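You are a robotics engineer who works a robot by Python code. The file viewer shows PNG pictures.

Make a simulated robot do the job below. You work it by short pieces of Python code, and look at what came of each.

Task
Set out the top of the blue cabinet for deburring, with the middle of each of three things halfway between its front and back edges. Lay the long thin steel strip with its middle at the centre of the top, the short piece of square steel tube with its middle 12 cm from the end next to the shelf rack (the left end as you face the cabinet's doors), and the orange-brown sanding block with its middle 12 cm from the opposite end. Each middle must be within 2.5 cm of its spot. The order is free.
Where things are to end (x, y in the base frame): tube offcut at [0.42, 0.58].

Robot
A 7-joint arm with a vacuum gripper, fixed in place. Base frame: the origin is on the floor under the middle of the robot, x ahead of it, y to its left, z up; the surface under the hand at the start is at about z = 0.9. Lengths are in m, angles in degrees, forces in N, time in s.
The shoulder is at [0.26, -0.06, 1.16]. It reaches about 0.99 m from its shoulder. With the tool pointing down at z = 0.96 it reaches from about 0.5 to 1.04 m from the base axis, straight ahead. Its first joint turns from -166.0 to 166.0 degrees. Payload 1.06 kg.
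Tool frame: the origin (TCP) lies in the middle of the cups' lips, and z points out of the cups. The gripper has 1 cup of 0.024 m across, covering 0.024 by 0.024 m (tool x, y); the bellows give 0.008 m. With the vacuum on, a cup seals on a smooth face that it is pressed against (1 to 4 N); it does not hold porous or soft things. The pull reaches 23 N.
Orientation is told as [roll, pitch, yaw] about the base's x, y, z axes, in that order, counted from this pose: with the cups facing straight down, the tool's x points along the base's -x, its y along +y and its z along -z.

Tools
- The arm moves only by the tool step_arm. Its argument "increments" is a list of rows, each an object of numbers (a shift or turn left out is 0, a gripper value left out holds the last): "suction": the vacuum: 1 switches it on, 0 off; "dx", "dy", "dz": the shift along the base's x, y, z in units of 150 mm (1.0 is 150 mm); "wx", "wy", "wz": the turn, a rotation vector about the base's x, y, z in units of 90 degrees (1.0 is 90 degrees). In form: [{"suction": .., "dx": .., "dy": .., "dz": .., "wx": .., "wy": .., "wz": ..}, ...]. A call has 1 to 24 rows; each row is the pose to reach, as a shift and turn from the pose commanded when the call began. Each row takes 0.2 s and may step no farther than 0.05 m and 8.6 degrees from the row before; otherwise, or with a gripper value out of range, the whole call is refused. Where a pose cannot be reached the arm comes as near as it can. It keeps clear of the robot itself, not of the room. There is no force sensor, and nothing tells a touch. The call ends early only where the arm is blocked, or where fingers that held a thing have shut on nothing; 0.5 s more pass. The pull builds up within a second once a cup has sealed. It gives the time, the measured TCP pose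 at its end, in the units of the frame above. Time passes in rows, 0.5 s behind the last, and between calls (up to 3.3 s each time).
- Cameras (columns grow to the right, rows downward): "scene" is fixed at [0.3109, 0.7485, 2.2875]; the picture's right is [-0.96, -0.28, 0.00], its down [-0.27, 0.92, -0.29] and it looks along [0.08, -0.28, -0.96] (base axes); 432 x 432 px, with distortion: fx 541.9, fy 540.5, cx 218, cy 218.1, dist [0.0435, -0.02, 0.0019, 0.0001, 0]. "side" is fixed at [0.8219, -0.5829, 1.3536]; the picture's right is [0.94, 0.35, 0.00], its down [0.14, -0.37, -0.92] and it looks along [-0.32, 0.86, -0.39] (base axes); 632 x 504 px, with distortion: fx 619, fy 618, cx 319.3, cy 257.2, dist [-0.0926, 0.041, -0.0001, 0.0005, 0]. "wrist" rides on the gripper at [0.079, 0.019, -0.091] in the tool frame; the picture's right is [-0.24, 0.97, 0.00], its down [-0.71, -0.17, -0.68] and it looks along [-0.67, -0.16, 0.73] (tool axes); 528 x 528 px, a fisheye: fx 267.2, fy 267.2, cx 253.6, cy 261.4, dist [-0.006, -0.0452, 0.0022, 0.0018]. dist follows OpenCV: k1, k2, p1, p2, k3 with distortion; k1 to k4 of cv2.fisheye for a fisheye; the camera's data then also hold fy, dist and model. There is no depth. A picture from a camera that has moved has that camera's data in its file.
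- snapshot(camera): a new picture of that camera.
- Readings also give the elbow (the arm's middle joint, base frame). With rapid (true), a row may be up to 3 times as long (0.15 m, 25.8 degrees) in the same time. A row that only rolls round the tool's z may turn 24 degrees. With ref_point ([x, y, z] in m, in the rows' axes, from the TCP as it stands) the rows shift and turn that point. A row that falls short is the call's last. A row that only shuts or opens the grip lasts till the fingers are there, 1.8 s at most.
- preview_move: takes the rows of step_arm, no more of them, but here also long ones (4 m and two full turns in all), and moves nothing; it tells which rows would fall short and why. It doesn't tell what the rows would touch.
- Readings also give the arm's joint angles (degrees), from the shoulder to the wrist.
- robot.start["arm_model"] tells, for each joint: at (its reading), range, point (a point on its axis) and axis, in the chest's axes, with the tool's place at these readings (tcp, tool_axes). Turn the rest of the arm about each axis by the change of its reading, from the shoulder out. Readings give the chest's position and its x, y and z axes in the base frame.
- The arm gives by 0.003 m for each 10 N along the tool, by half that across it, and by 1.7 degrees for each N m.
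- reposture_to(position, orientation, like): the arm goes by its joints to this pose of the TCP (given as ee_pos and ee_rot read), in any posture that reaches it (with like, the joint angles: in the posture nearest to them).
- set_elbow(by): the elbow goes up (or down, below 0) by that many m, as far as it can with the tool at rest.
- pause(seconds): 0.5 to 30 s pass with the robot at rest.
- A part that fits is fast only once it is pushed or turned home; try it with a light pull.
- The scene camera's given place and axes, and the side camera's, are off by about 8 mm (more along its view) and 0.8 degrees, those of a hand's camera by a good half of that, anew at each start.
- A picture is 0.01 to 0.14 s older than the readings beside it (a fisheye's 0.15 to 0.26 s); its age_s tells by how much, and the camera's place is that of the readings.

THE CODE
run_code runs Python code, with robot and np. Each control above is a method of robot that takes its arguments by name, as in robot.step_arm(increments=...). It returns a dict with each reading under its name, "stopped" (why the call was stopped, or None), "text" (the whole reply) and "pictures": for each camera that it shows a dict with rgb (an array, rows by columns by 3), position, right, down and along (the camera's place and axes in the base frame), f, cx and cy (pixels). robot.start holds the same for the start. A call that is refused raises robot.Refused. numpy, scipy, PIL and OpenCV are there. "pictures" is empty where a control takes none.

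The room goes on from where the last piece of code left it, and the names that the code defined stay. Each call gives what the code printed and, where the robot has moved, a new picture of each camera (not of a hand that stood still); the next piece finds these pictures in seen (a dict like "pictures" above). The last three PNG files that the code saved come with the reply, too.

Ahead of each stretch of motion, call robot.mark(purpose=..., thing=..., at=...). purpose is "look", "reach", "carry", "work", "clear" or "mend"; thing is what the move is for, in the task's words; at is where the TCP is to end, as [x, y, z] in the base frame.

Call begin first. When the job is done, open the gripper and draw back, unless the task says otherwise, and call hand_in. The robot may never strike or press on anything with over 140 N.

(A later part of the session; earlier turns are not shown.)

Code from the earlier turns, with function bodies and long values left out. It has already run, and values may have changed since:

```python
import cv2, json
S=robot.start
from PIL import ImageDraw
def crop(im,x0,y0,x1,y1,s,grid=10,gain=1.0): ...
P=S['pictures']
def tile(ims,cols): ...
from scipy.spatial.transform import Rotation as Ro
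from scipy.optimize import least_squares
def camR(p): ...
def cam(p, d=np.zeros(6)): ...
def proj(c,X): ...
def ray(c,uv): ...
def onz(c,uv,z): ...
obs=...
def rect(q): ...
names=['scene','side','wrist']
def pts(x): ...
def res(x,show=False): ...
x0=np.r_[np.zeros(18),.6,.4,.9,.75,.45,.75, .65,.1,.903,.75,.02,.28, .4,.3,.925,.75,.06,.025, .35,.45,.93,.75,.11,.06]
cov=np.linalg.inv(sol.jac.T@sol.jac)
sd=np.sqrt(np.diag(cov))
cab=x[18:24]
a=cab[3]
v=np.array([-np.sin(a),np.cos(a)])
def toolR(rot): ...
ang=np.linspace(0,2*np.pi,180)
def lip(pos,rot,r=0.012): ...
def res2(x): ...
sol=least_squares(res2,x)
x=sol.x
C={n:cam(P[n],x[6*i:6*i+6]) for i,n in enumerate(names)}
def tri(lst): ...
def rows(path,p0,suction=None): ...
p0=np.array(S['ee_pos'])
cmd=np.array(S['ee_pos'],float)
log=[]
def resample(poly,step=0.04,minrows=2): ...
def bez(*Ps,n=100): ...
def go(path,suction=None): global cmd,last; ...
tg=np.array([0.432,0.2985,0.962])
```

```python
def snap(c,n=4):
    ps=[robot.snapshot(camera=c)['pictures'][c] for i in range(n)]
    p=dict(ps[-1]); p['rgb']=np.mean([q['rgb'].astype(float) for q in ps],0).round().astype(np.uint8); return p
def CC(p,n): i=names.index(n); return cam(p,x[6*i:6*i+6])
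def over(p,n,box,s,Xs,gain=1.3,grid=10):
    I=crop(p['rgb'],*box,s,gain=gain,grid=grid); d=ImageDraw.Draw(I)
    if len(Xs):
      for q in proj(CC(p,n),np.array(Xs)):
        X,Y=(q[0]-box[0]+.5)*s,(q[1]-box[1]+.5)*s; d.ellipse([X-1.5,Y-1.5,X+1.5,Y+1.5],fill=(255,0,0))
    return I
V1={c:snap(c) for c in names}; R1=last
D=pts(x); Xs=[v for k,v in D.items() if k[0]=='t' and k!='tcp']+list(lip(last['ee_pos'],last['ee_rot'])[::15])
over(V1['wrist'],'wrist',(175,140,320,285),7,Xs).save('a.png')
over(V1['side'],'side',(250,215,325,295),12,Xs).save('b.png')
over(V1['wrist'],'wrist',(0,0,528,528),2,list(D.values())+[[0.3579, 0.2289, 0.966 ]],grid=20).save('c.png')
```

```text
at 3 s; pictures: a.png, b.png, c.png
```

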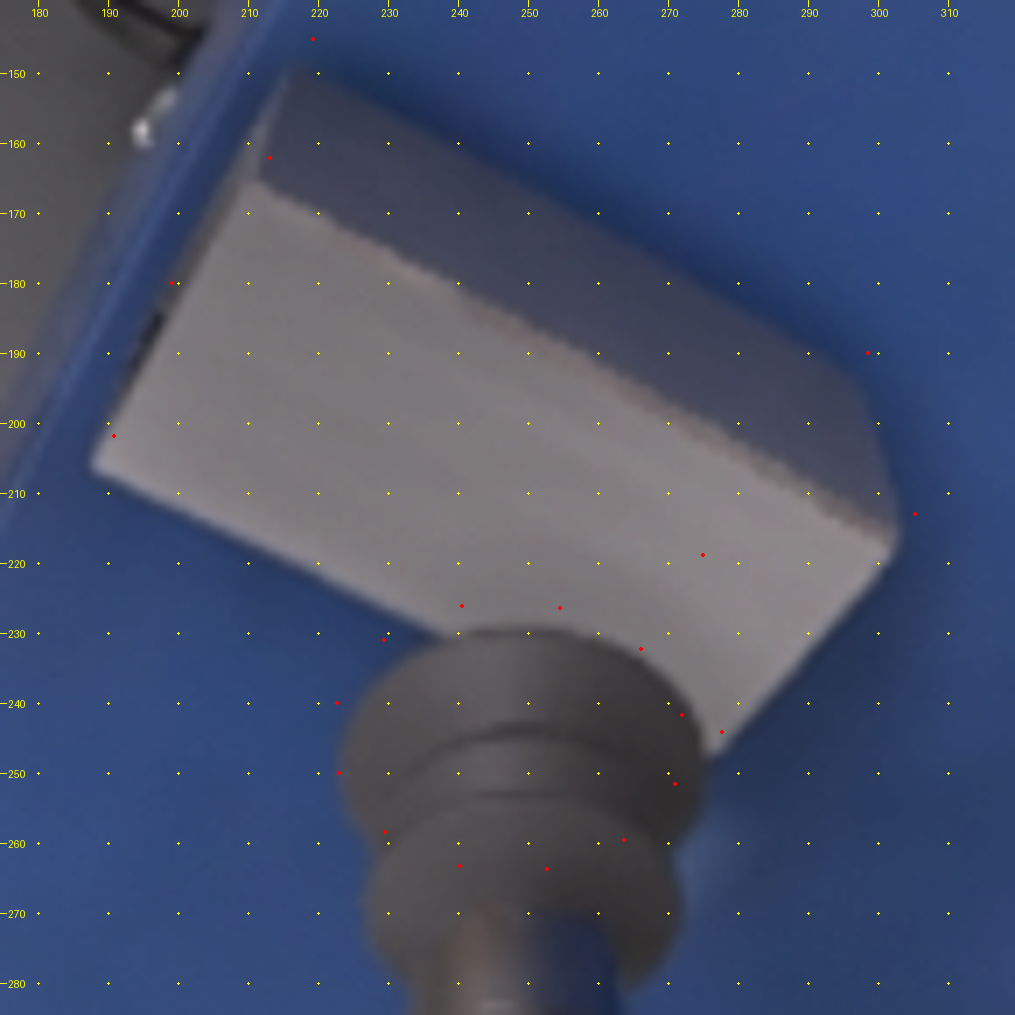

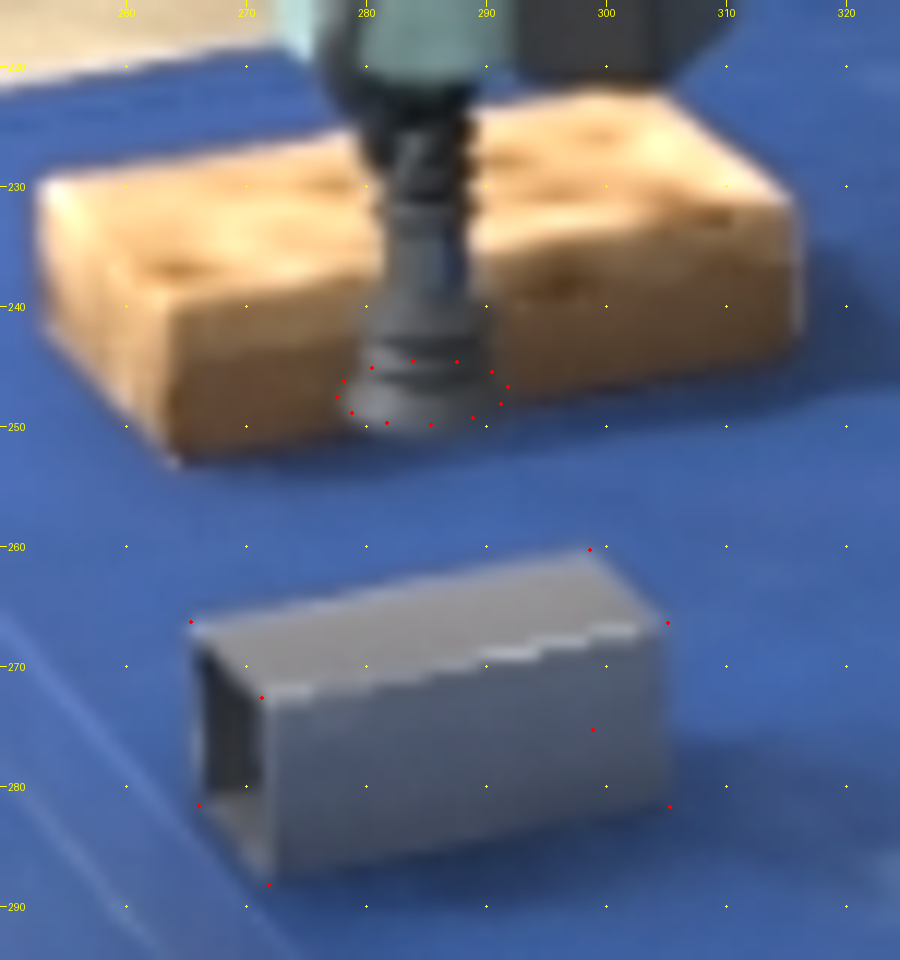

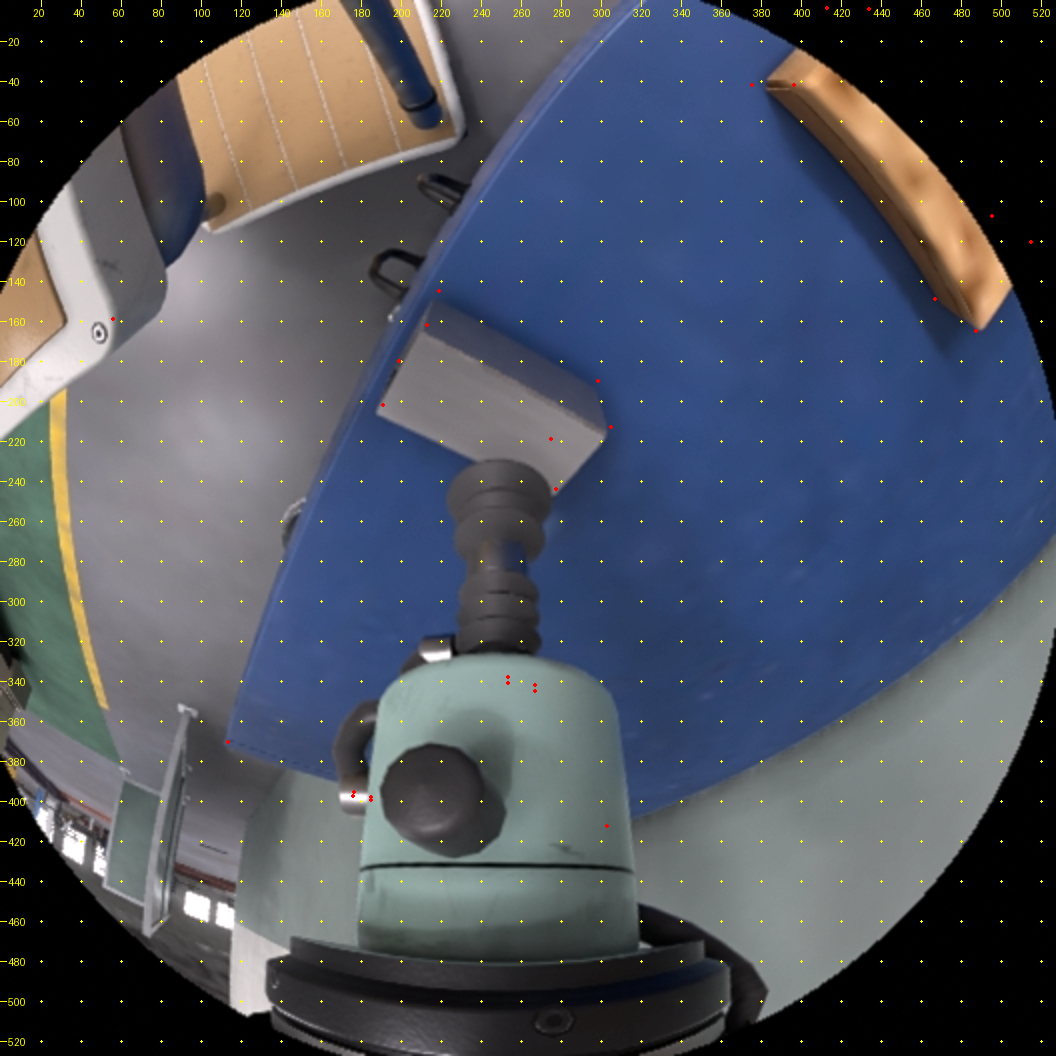

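```python
extra=[(V1['wrist'],'wrist',k,uv,sg) for k,uv,sg in [('tFR',(187,206.5),.7),('tFL',(210.3,165.5),.7),('tBL',(303.3,217.3),.7),('tBR',(276.3,248),.8),('tFL0',(216,148.7),1),('tBL0',(297,193),1.2),('cFR',(112,371.5),1),('bolt',(48.7,165.7),.7),('bBR',(490,164),1.5)]]
extra+=[(V1['side'],'side','tcp1',(285,248.2),.4),(P['scene'],'scene','bolt',(260.3,172.8),.7),(P['side'],'side','bolt',(226,253.7),.5),(P['wrist'],'wrist','bolt',(217.7,37.7),.5)]
def res3(x,show=False):
    D=pts(x);D['bolt']=x[42:45];D['tcp1']=np.array(R1['ee_pos'])
    r=list(res(x))
    for p,n,k,uv,sg in extra:
        i=names.index(n); e=proj(cam(p,x[6*i:6*i+6]),D[k])[0]-uv; r+=list(e/sg)
        if show: print(n,k,e.round(1),end='; ')
    q=proj(cam(P['wrist'],x[12:18]),lip(S['ee_pos'],S['ee_rot'],x[45]))
    r+=[((q[:,0].min()+q[:,0].max())/2-249.25)/.7,(q[:,1].min()-228.7)/1.5,(np.ptp(q[:,0])-53.1)/1.0,(x[45]-.012)/.0005]
    if show: print(r[-4:])
    return np.array(r)
sol=least_squares(res3,np.r_[x[:42],0.3579,0.2289,0.966,.012,0,0],loss='soft_l1',f_scale=2); x=sol.x; res3(x,True); print(x.reshape(-1,6),sol.cost)
```

```text
wrist tFR [ 0.6 -0.5]; wrist tFL [-0.6  0.4]; wrist tBL [ 0.3 -0.3]; wrist tBR [-0.5  0.4]; wrist tFL0 [ 0.6 -0.8]; wrist tBL0 [0.2 0.1]; wrist cFR [0.5 0.1]; wrist bolt [0.7 0.1]; wrist bBR [-0.4  2.9]; side tcp1 [0.1 0.1]; scene bolt [-0.5 -0.5]; side bolt [ 0.  -0.4]; wrist bolt [-0.6 -0.6]; [np.float64(-0.47896644014165146), np.float64(-0.49532639338815443), np.float64(-0.48971370773680434), np.float64(0.7675981866968502)]
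[[ 0.0003  0.0056  0.0266 -0.0072 -0.0033 -0.0079]
 [-0.0004 -0.003   0.0066 -0.0039  0.0015  0.0067]
 [ 0.0002  0.0021 -0.0034 -0.0045  0.0025 -0.0035]
 [ 0.6058  0.3888  0.9004  0.783   0.4463  0.7447]
 [ 0.7342  0.1538  0.904   0.7824  0.019   0.2996]
 [ 0.4321  0.2955  0.9292  0.7833  0.0606  0.0284]
 [ 0.3614  0.4549  0.9282  0.7879  0.1086  0.0616]
 [ 0.3592  0.2275  0.9699  0.0124 -0.0298  0.0199]] 43.7581469241543
at 3 s; pictures: none, as the robot has not moved
```

```python
robot.mark(purpose='reach',thing='short piece of square steel tube',at=[0.432,0.296,0.9245])
r=go([[0.432,0.2972,0.950],[0.432,0.2968,0.937],[0.432,0.2968,0.929],[0.432,0.2968,0.9248]],suction=[0,1,1,1])
p=snap('side',2); w=snap('wrist',2)
tile([over(p,'side',(250,225,325,300),8,[]),over(w,'wrist',(170,170,320,320),4,[])],2).save('a.png')
```

```text
time_s: 4.0
ee_pos: [0.4317, 0.2963, 0.9299]
ee_rot: [0.0, 0.1, -0.1]
joint angles: [-72.7, 34.6, 1.7, 133.1, -4.3, 12.3, 78.2]
elbow: [0.3391, 0.1954, 1.4785]
joints allow a turn about the tool's z of: [160.0, -310.0]
chest position: [0.2604, -0.0003, 1.1596]
chest axes: [[1.0, 0.0, -0.0005], [0.0, 1.0, -0.0001], [0.0005, 0.0001, 1.0]] 
stopped None cmd [0.432  0.2968 0.9248]
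at 4 s; pictures: scene, wrist, side, a.png
```

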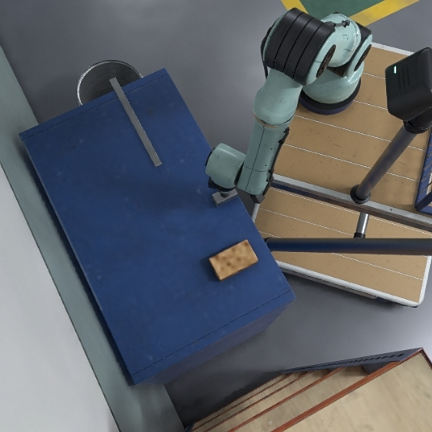

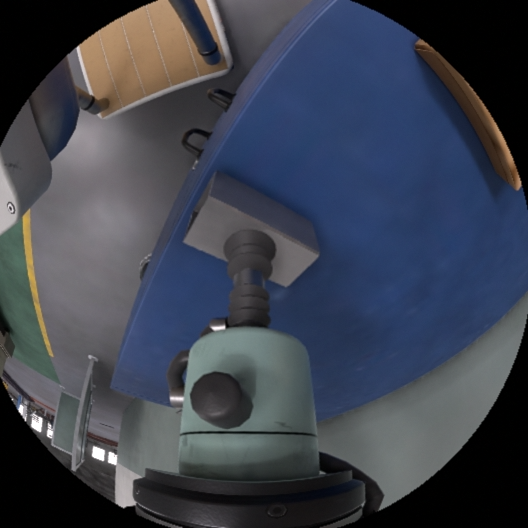

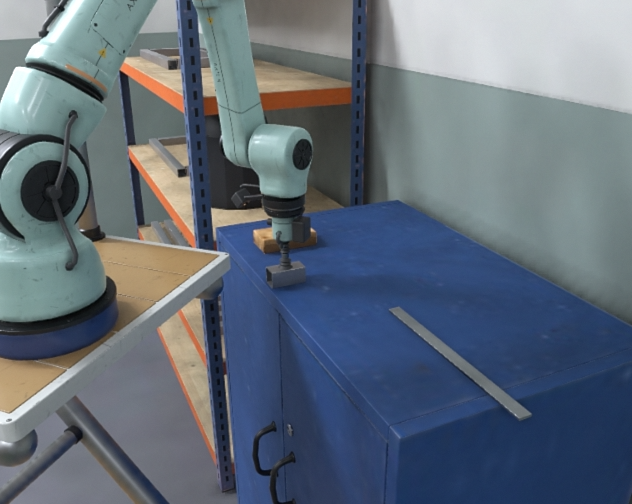

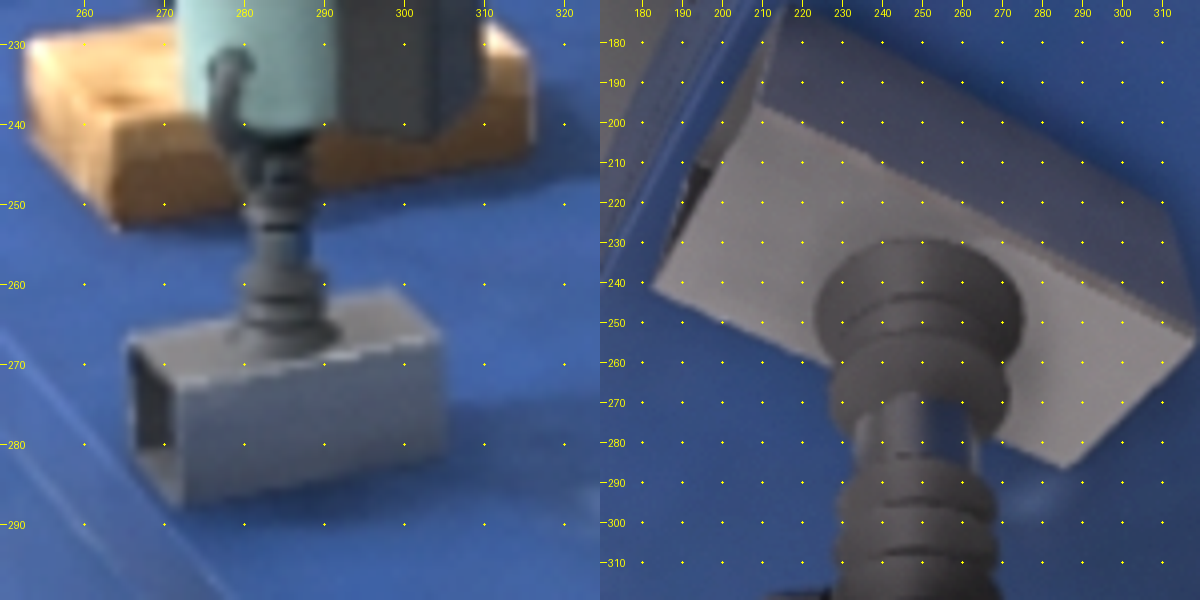

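```python
robot.mark(purpose='carry',thing='short piece of square steel tube',at=[0.424,0.576,0.929])
r=go([[0.432,0.2968,0.930],[0.432,0.297,0.940],[0.432,0.301,0.956],[0.432,0.313,0.973]],suction=1)
p=snap('side',2); w=snap('wrist',2)
tile([over(p,'side',(250,215,325,290),8,[]),over(w,'wrist',(170,170,320,320),4,[])],2).save('a.png')
```

```text
time_s: 5.4
ee_pos: [0.4305, 0.3123, 0.9743]
ee_rot: [-0.1, 0.1, -0.1]
joint angles: [-72.5, 28.9, 2.8, 130.8, -3.7, 20.6, 78.4]
elbow: [0.3263, 0.1643, 1.504]
joints allow a turn about the tool's z of: [110.0, -310.0]
chest position: [0.2605, -0.0001, 1.1595]
chest axes: [[1.0, 0.0, -0.0006], [0.0, 1.0, -0.0003], [0.0006, 0.0003, 1.0]] 
stopped None cmd [0.432 0.313 0.973]
at 5 s; pictures: scene, wrist, side, a.png
```

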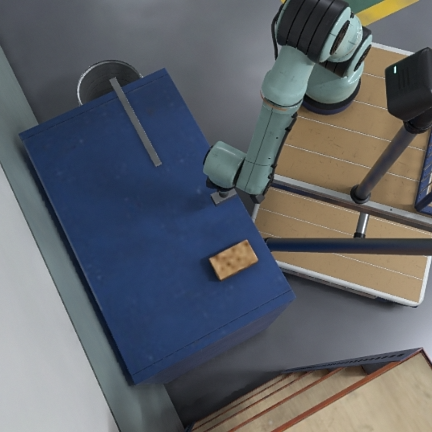

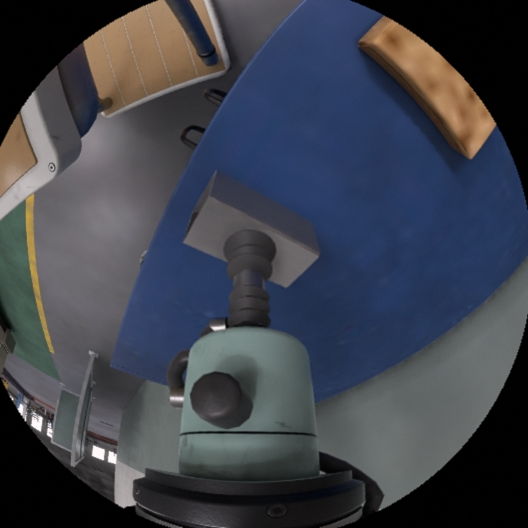

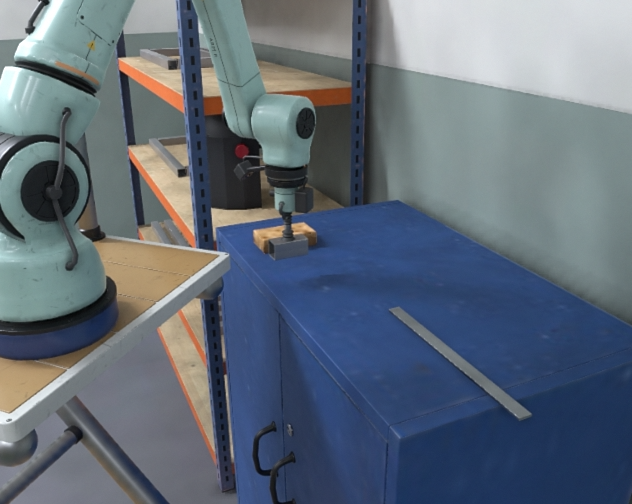

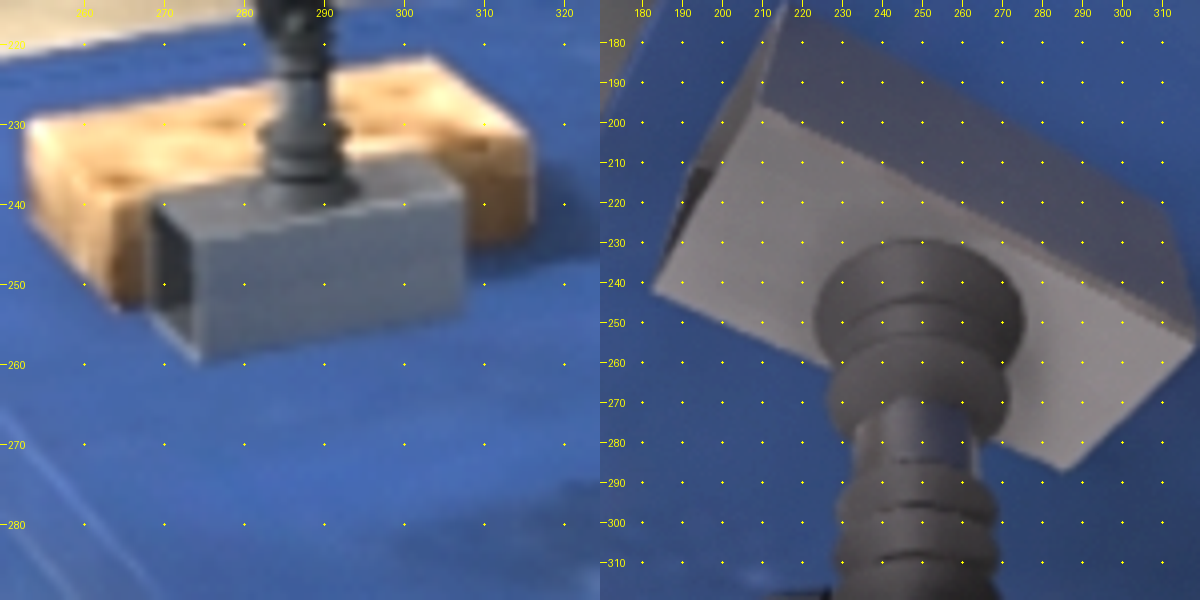

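```python
g=np.array([0.424,0.576,0.9285])
path=list(resample(bez(cmd,[0.432,0.36,1.005],[0.426,0.54,1.01],[g[0],g[1],1.0],[g[0],g[1],0.938]),0.04))+[[g[0],g[1],0.932],g]
print(np.array(path))
r=go(path,suction=1)
p=snap('side',2); w=snap('wrist',2)
tile([over(p,'side',(285,175,360,250),8,[]),over(w,'wrist',(170,170,320,320),4,[])],2).save('a.png')
```

```text
[[0.4319 0.325  0.9793]
 [0.4316 0.3451 0.9861]
 [0.4309 0.3723 0.9921]
 [0.43   0.405  0.9968]
 [0.4289 0.4412 0.9996]
 [0.4277 0.4787 1.    ]
 [0.4264 0.5149 0.997 ]
 [0.4252 0.5468 0.9885]
 [0.4244 0.5682 0.9714]
 [0.424  0.5752 0.9515]
 [0.424  0.576  0.938 ]
 [0.424  0.576  0.932 ]
 [0.424  0.576  0.9285]]
time_s: 8.2
ee_pos: [0.4232, 0.5764, 0.9299]
ee_rot: [0.0, 0.1, -0.1]
joint angles: [-77.6, 55.4, 6.4, 80.5, -7.5, 44.6, 86.6]
elbow: [0.3353, 0.2937, 1.3628]
joints allow a turn about the tool's z of: [120.0, -300.0]
chest position: [0.2605, 0.0001, 1.1596]
chest axes: [[1.0, 0.0, -0.0006], [0.0, 1.0, -0.0005], [0.0006, 0.0005, 1.0]] 
stopped None cmd [0.424  0.576  0.9285]
at 8 s; pictures: scene, wrist, side, a.png
```

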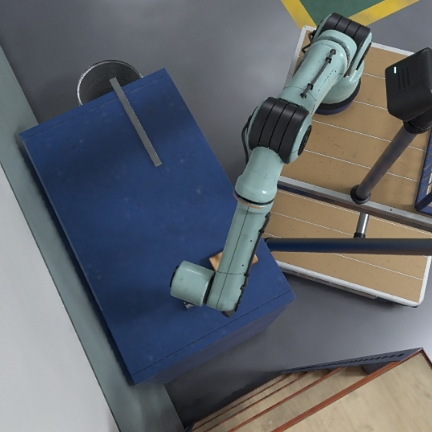

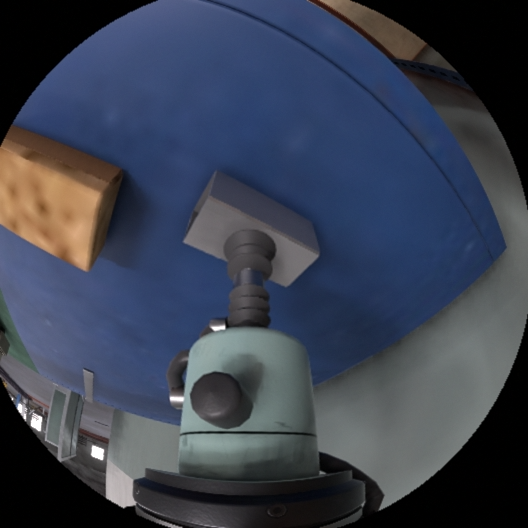

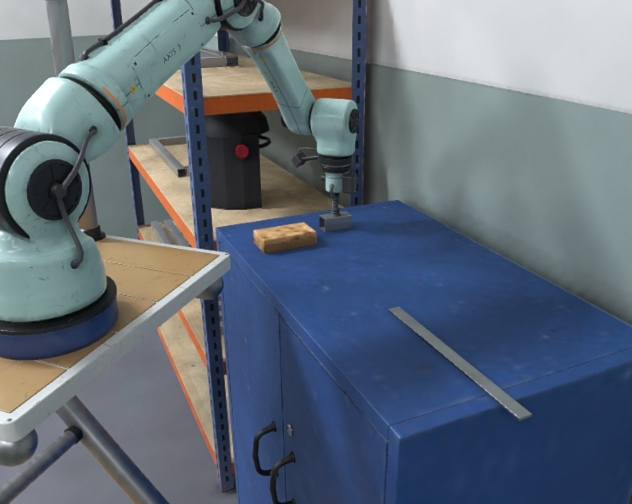

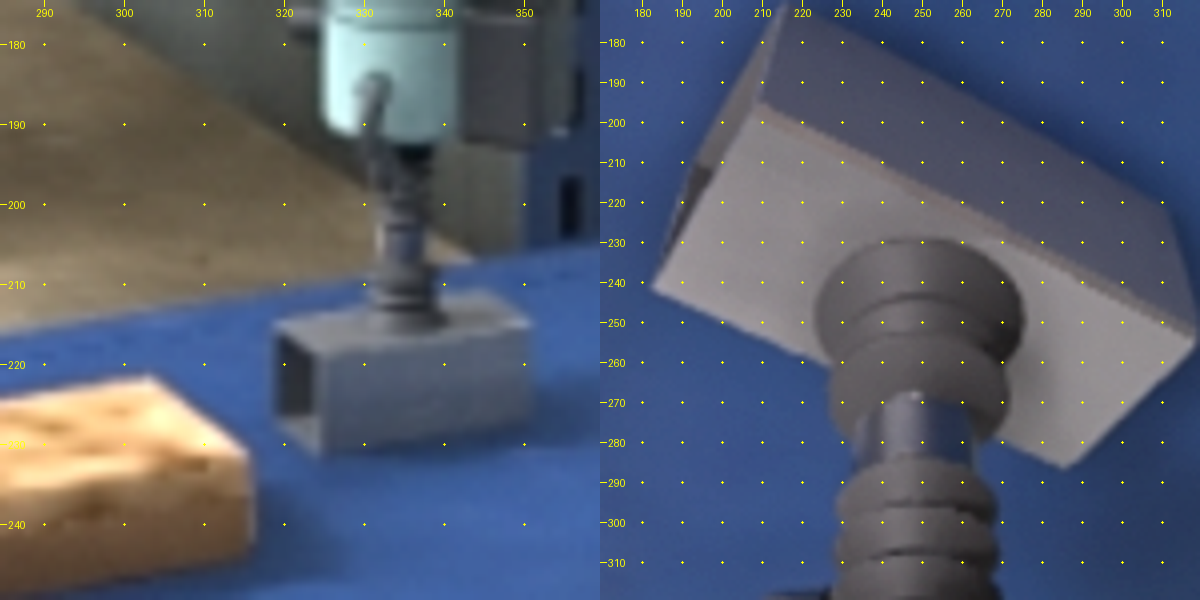

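```python
V2={c:snap(c) for c in names}; R2=last
D=pts(x)
over(V2['wrist'],'wrist',(0,115,140,280),6,list(D.values())).save('a.png')
tile([over(V2['wrist'],'wrist',(468,215,528,275),8,list(D.values())),over(V2['wrist'],'wrist',(60,355,120,415),8,list(D.values())),over(V2['side'],'side',(315,195,355,235),12,list(lip(last['ee_pos'],last['ee_rot'])[::15]))],3).save('b.png')
```

```text
at 8 s; pictures: a.png, b.png
```

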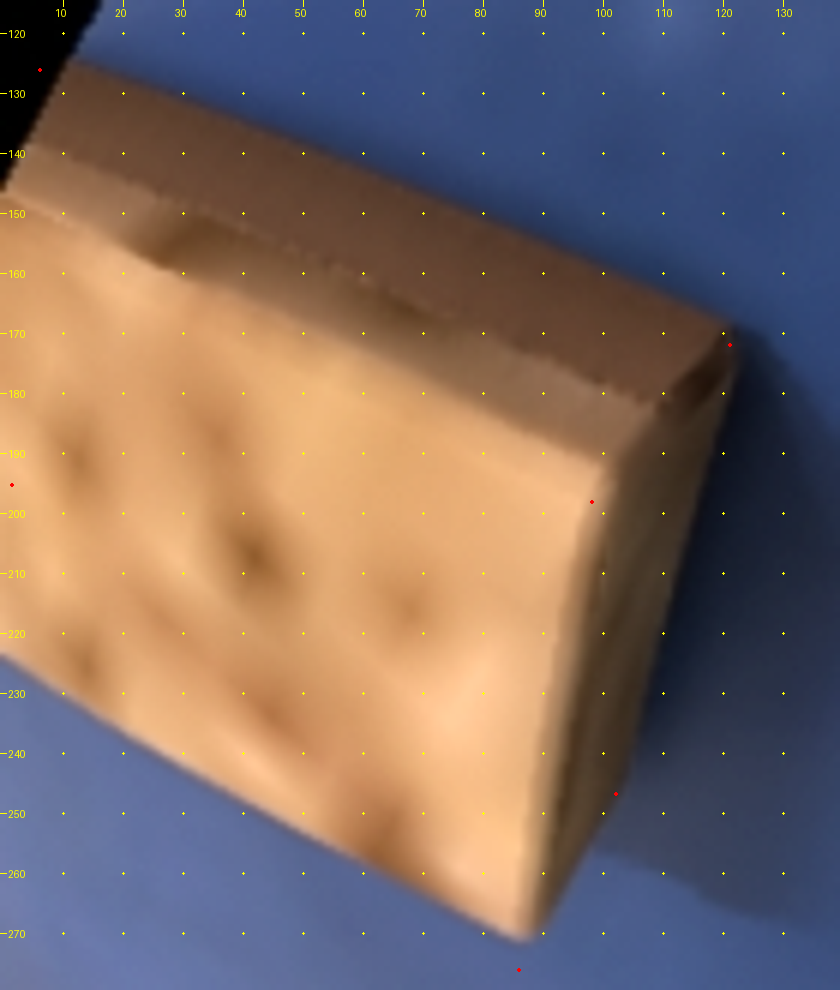

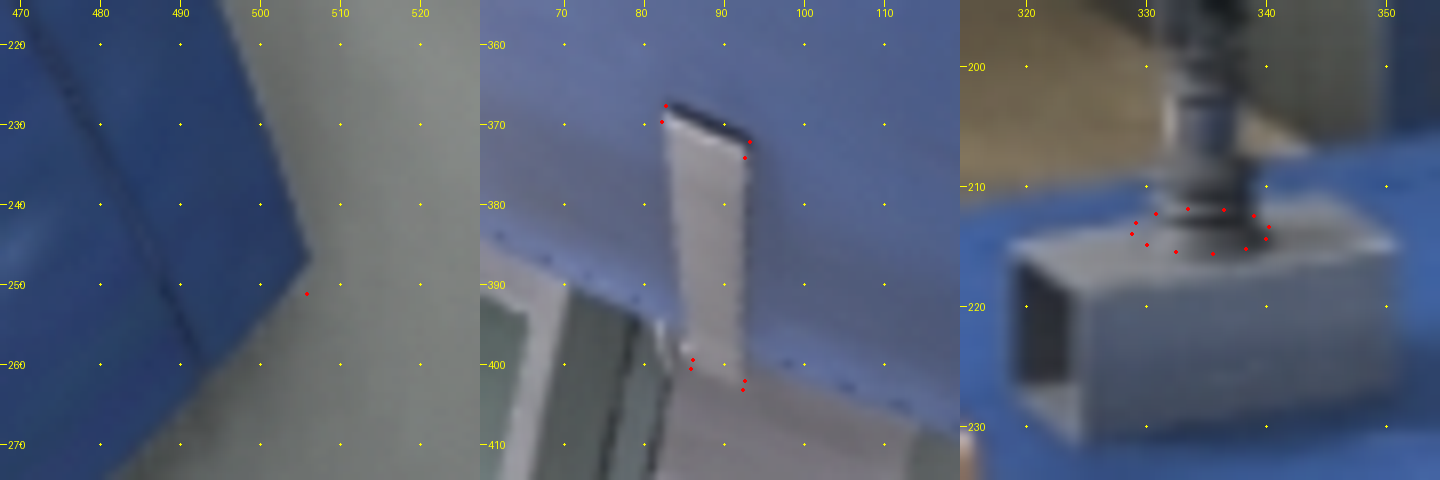

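```python
extra+=[(V2['wrist'],'wrist',k,uv,sg) for k,uv,sg in [('bBL',(100.5,192),1.5),('bBR',(87.5,272),1.5),('bBL0',(123,168.5),1.5),('cBL',(506.3,247),.8),('sFL',(82.7,368.7),.7),('sBL',(92.7,373),.7)]]
extra+=[(V2['side'],'side','tcp2',(335,214.2),.4)]
fixed={'tcp1':np.array(R1['ee_pos']),'tcp2':np.array(R2['ee_pos'])}
def res3(x,show=False):
    D=pts(x);D['bolt']=x[42:45];D.update(fixed)
    r=list(res(x))
    for p,n,k,uv,sg in extra:
        i=names.index(n); e=proj(cam(p,x[6*i:6*i+6]),D[k])[0]-uv; r+=list(e/sg)
        if show: print(n,k,e.round(1),end='; ')
    q=proj(cam(P['wrist'],x[12:18]),lip(S['ee_pos'],S['ee_rot'],x[45]))
    r+=[((q[:,0].min()+q[:,0].max())/2-249.25)/.7,(q[:,1].min()-228.7)/1.5,(np.ptp(q[:,0])-53.1)/1.0,(x[45]-.012)/.0005,(x[32]-.93)/.0007,x[46],x[47]]
    if show: print(np.array(r[-7:]))
    return np.array(r)
sol=least_squares(res3,x,loss='soft_l1',f_scale=2); x=sol.x; res3(x,True); print(x.reshape(-1,6),sol.cost)
cab=x[18:24];a=cab[3];u=np.array([np.cos(a),np.sin(a)]);v=np.array([-np.sin(a),np.cos(a)])
print('tube goal',cab[:2]+v*(cab[5]/2-.12),'block goal',cab[:2]-v*(cab[5]/2-.12), np.degrees(x[21:42:6]))
print('strip uv',(x[24:26]-cab[:2])@u,(x[24:26]-cab[:2])@v)
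```

```text
wrist tFR [ 0.7 -0.7]; wrist tFL [-0.5  0.4]; wrist tBL [ 0.3 -0.4]; wrist tBR [-0.4  0.1]; wrist tFL0 [ 0.7 -1.1]; wrist tBL0 [ 0.  -0.4]; wrist cFR [ 0.7 -0.3]; wrist bolt [0.9 0.1]; wrist bBR [-0.8  1.7]; side tcp1 [0.3 0.2]; scene bolt [-0.5 -0.6]; side bolt [-0.1 -0.6]; wrist bolt [-0.9 -0.5]; wrist bBL [-0.2  1.1]; wrist bBR [-0.3  1. ]; wrist bBL0 [ 0.  -0.6]; wrist cBL [0.4 1.5]; wrist sFL [-0.3  0.2]; wrist sBL [0.1 0.4]; side tcp2 [ 0.2 -0.1]; [-0.5529 -0.7303 -0.633   0.9445 -0.6406  0.      0.    ]
[[ 0.0011  0.0067  0.0201 -0.007  -0.0033 -0.0123]
 [ 0.0038 -0.0022  0.0041 -0.0029 -0.0026  0.0048]
 [-0.0002  0.0022 -0.0046 -0.0056  0.0058 -0.0056]
 [ 0.6053  0.3904  0.9001  0.7875  0.4478  0.7485]
 [ 0.7354  0.1548  0.9037  0.7862  0.019   0.3008]
 [ 0.4318  0.2957  0.9296  0.7871  0.0609  0.0285]
 [ 0.3598  0.4559  0.9277  0.7941  0.1091  0.062 ]
 [ 0.3589  0.227   0.9703  0.0125  0.      0.    ]] 50.918647198961175
tube goal [0.4251 0.5697] block goal [0.7854 0.211 ] [45.1213 45.0476 45.0947 45.4965]
strip uv -0.07506171806606939 -0.258415708910963
at 8 s; pictures: none, as the robot has not moved
```

```python
robot.mark(purpose='clear',thing='short piece of square steel tube',at=[0.424,0.576,0.931])
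r=go([[0.424,0.576,0.9305]],suction=0)
b=np.array([0.3605,0.456,0.9245])
robot.mark(purpose='reach',thing='orange-brown sanding block',at=list(map(float,b)))
path=list(resample(bez(cmd,[cmd[0],cmd[1],0.99],[b[0],b[1],0.99],[b[0],b[1],0.936]),0.03))+[[b[0],b[1],0.929],b]
print(np.array(path))
r=go(path,suction=[0]*(len(path)-3)+[1]*3)
p=snap('side',2); w=snap('wrist',2)
tile([over(p,'side',(245,190,360,265),7,[]),over(w,'wrist',(120,140,380,340),3,[],grid=20)],2).save('a.png')
```

```text
time_s: 9.0
ee_pos: [0.4242, 0.5775, 0.931]
ee_rot: [-0.1, 0.2, 0.0]
joint angles: [-77.6, 55.3, 6.5, 80.3, -7.5, 44.9, 86.6]
elbow: [0.3353, 0.2942, 1.3617]
joints allow a turn about the tool's z of: [120.0, -300.0]
chest position: [0.2611, 0.0029, 1.1589]
chest axes: [[1.0, 0.0, -0.0009], [0.0, 1.0, -0.001], [0.0009, 0.001, 1.0]] 
stopped None cmd [0.424  0.576  0.9305]
[[0.4231 0.5742 0.9424]
 [0.4176 0.5639 0.9587]
 [0.4067 0.5433 0.9709]
 [0.393  0.5174 0.9758]
 [0.3791 0.4912 0.973 ]
 [0.3678 0.4698 0.9629]
 [0.3616 0.4581 0.9478]
 [0.3605 0.456  0.936 ]
 [0.3605 0.456  0.929 ]
 [0.3605 0.456  0.9245]]
time_s: 11.3
ee_pos: [0.36, 0.4544, 0.9295]
ee_rot: [0.1, 0.1, 0.0]
joint angles: [-84.4, 43.1, 2.6, 109.4, -3.7, 27.5, 89.7]
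elbow: [0.288, 0.2505, 1.4351]
joints allow a turn about the tool's z of: [110.0, -310.0]
chest position: [0.2608, 0.0008, 1.161]
chest axes: [[1.0, -0.0001, -0.0005], [0.0001, 1.0, -0.0001], [0.0005, 0.0001, 1.0]] 
stopped None cmd [0.3605 0.456  0.9245]
at 11 s; pictures: scene, wrist, side, a.png
```

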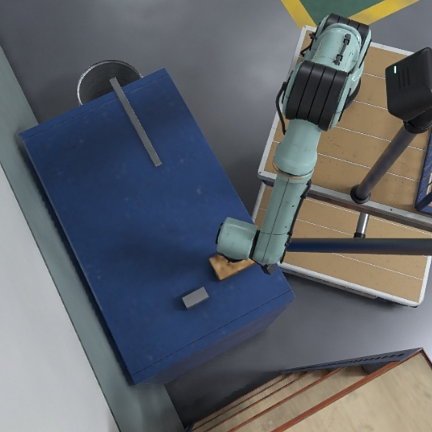

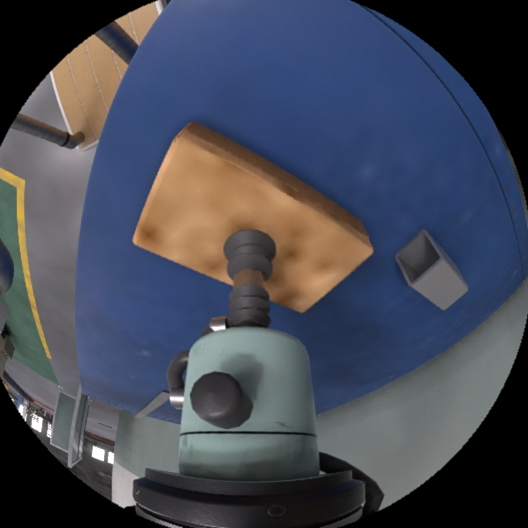

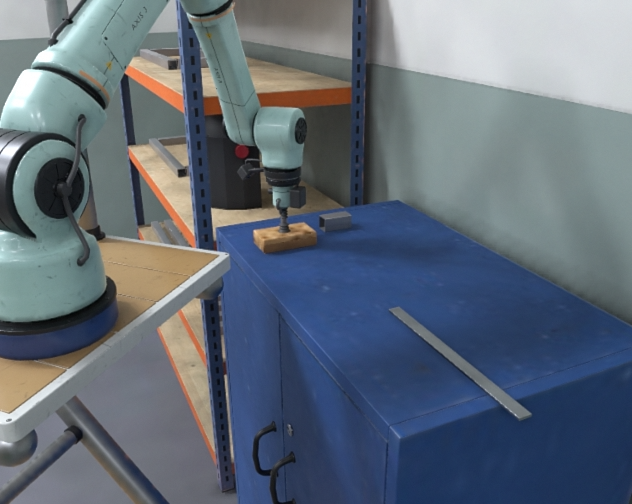

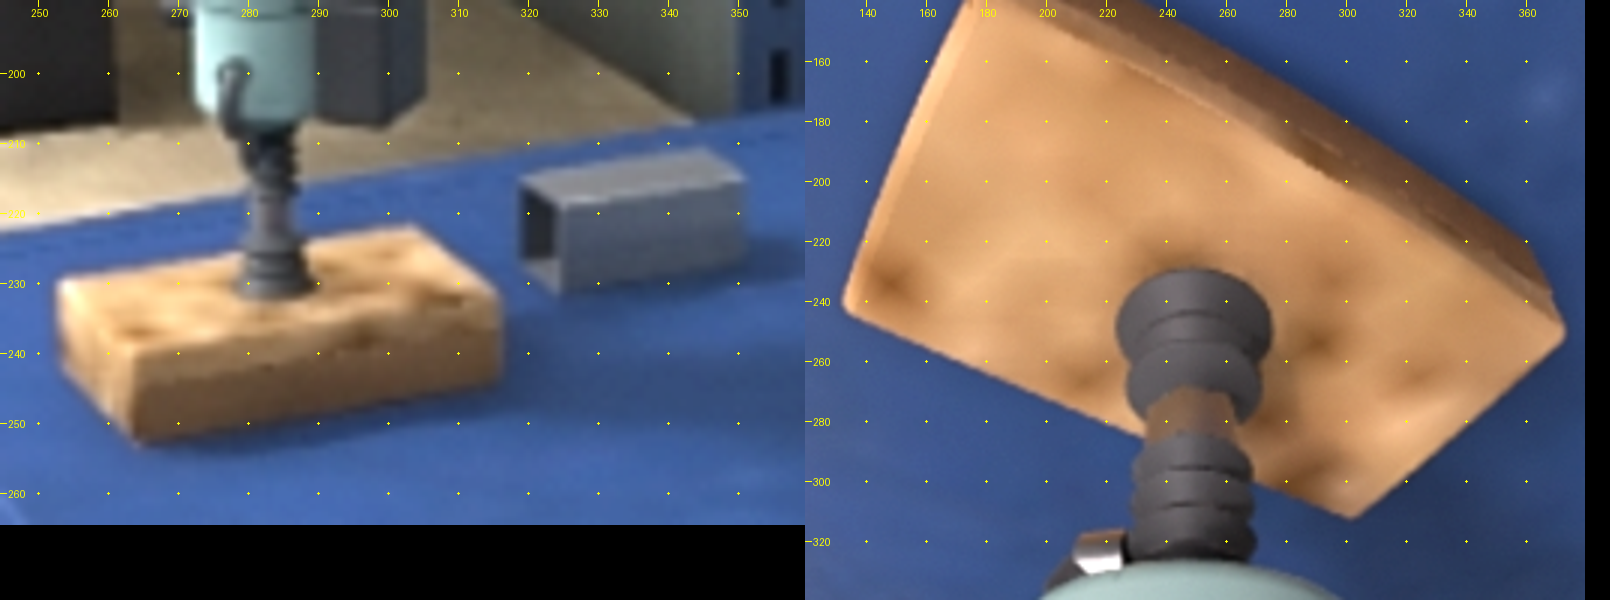

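```python
robot.mark(purpose='carry',thing='orange-brown sanding block',at=[0.789,0.213,0.928])
r=go([[0.3605,0.456,0.928],[0.3605,0.456,0.934],[0.362,0.455,0.943],[0.367,0.453,0.953]],suction=1)
p=snap('side',2); w=snap('wrist',2)
tile([over(p,'side',(245,190,360,265),7,[]),over(w,'wrist',(120,140,380,340),3,[],grid=20)],2).save('a.png')
```

```text
time_s: 12.5
ee_pos: [0.3645, 0.4524, 0.9544]
ee_rot: [0.1, 0.2, 0.0]
joint angles: [-83.7, 40.1, 2.9, 109.8, -3.4, 30.0, 88.9]
elbow: [0.2908, 0.2333, 1.4504]
joints allow a turn about the tool's z of: [50.0, -310.0]
chest position: [0.2609, 0.0011, 1.161]
chest axes: [[1.0, 0.0001, -0.0006], [-0.0001, 1.0, -0.0003], [0.0006, 0.0003, 1.0]] 
stopped None cmd [0.367 0.453 0.953]
at 13 s; pictures: scene, wrist, side, a.png
```

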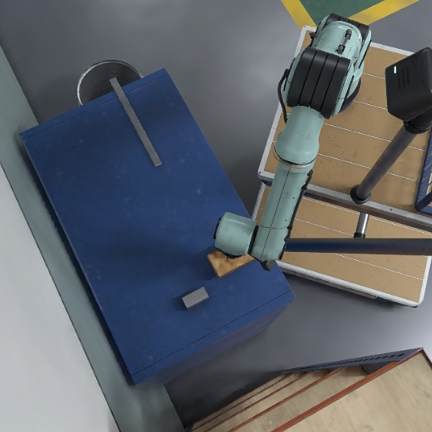

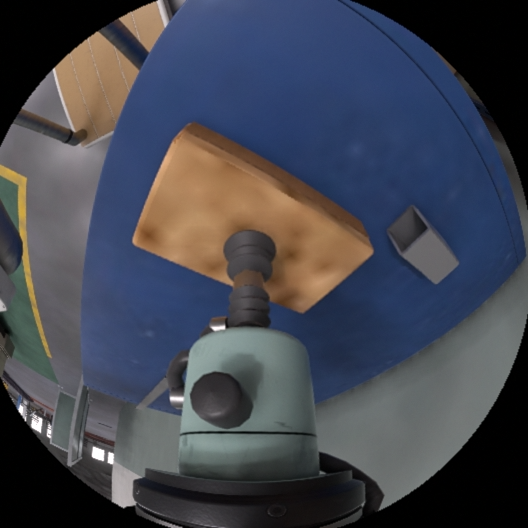

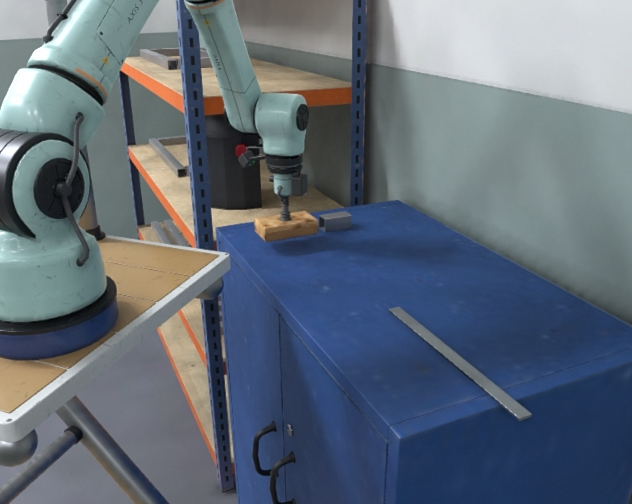

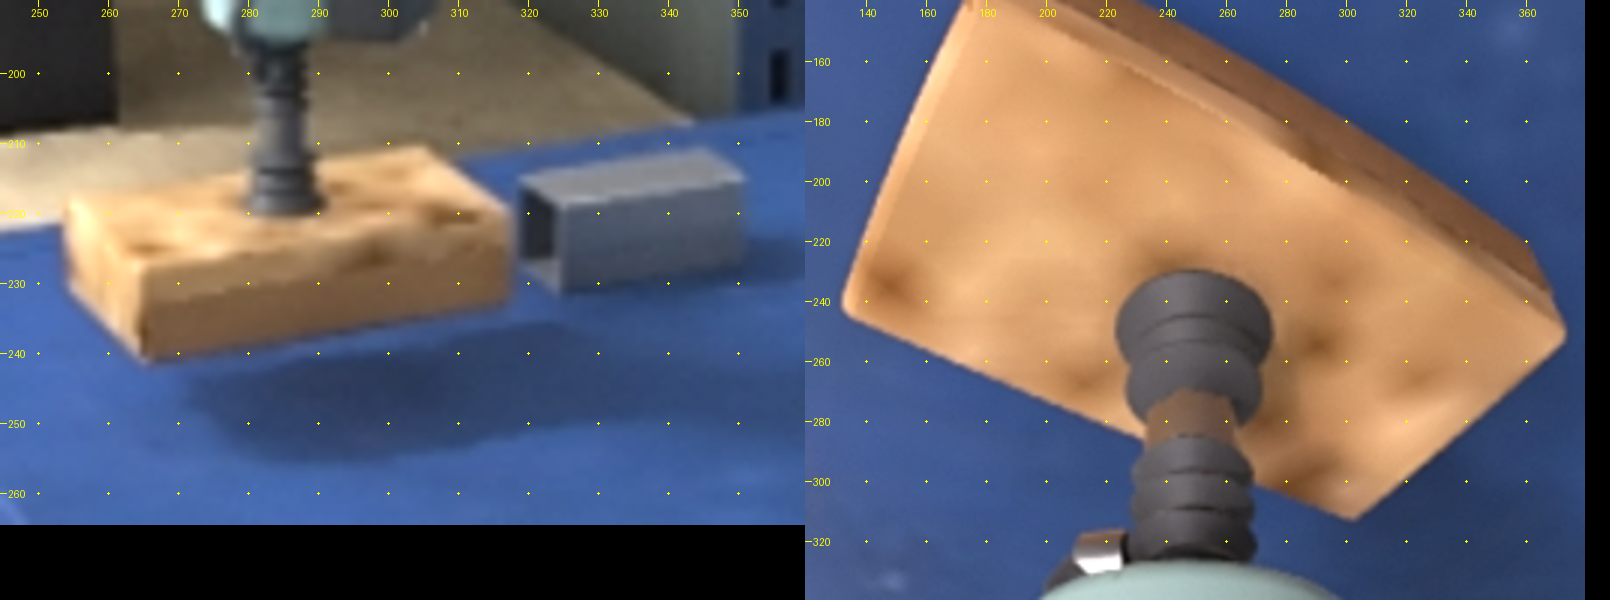

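```python
cw=CC(w,'wrist'); q=onz(cw,[(131.5,243.5),(302,313.5),(374,251),(178,136)],last['ee_pos'][2]); off=q.mean(0)-np.array(last['ee_pos']); print(q,off)
assert np.linalg.norm(off)<0.008
g=np.r_[np.array([0.789,0.2145])-off[:2],0.928]
path=list(resample(bez(cmd,[0.40,0.44,0.995],[0.74,0.26,1.0],[g[0],g[1],0.995],[g[0],g[1],0.938]),0.042))+[[g[0],g[1],0.932],g]
print(len(path))
r=go(path,suction=1)
V3={c:snap(c) for c in names}; R3=last; D=pts(x)
over(V3['side'],'side',(380,270,560,430),6,list(D.values())+list(lip(last['ee_pos'],last['ee_rot'])[::15])).save('a.png')
over(V3['wrist'],'wrist',(0,0,528,528),2,list(D.values()),grid=20).save('b.png')
```

```text
[[0.3464 0.3951 0.9544]
 [0.4227 0.4707 0.9544]
 [0.3794 0.5133 0.9544]
 [0.3039 0.4389 0.9544]] [-0.0014  0.0021  0.    ]
19
time_s: 16.7
ee_pos: [0.7904, 0.213, 0.9291]
ee_rot: [0.1, 0.1, 0.0]
joint angles: [-29.5, 49.0, 6.0, 95.2, -7.5, 36.2, 39.5]
elbow: [0.5519, 0.1089, 1.4011]
joints allow a turn about the tool's z of: [180.0, -250.0]
chest position: [0.2611, 0.0008, 1.1609]
chest axes: [[1.0, 0.0, -0.0008], [0.0, 1.0, -0.0001], [0.0008, 0.0001, 1.0]] 
stopped None cmd [0.7904 0.2124 0.928 ]
at 17 s; pictures: scene, wrist, side, a.png, b.png
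```

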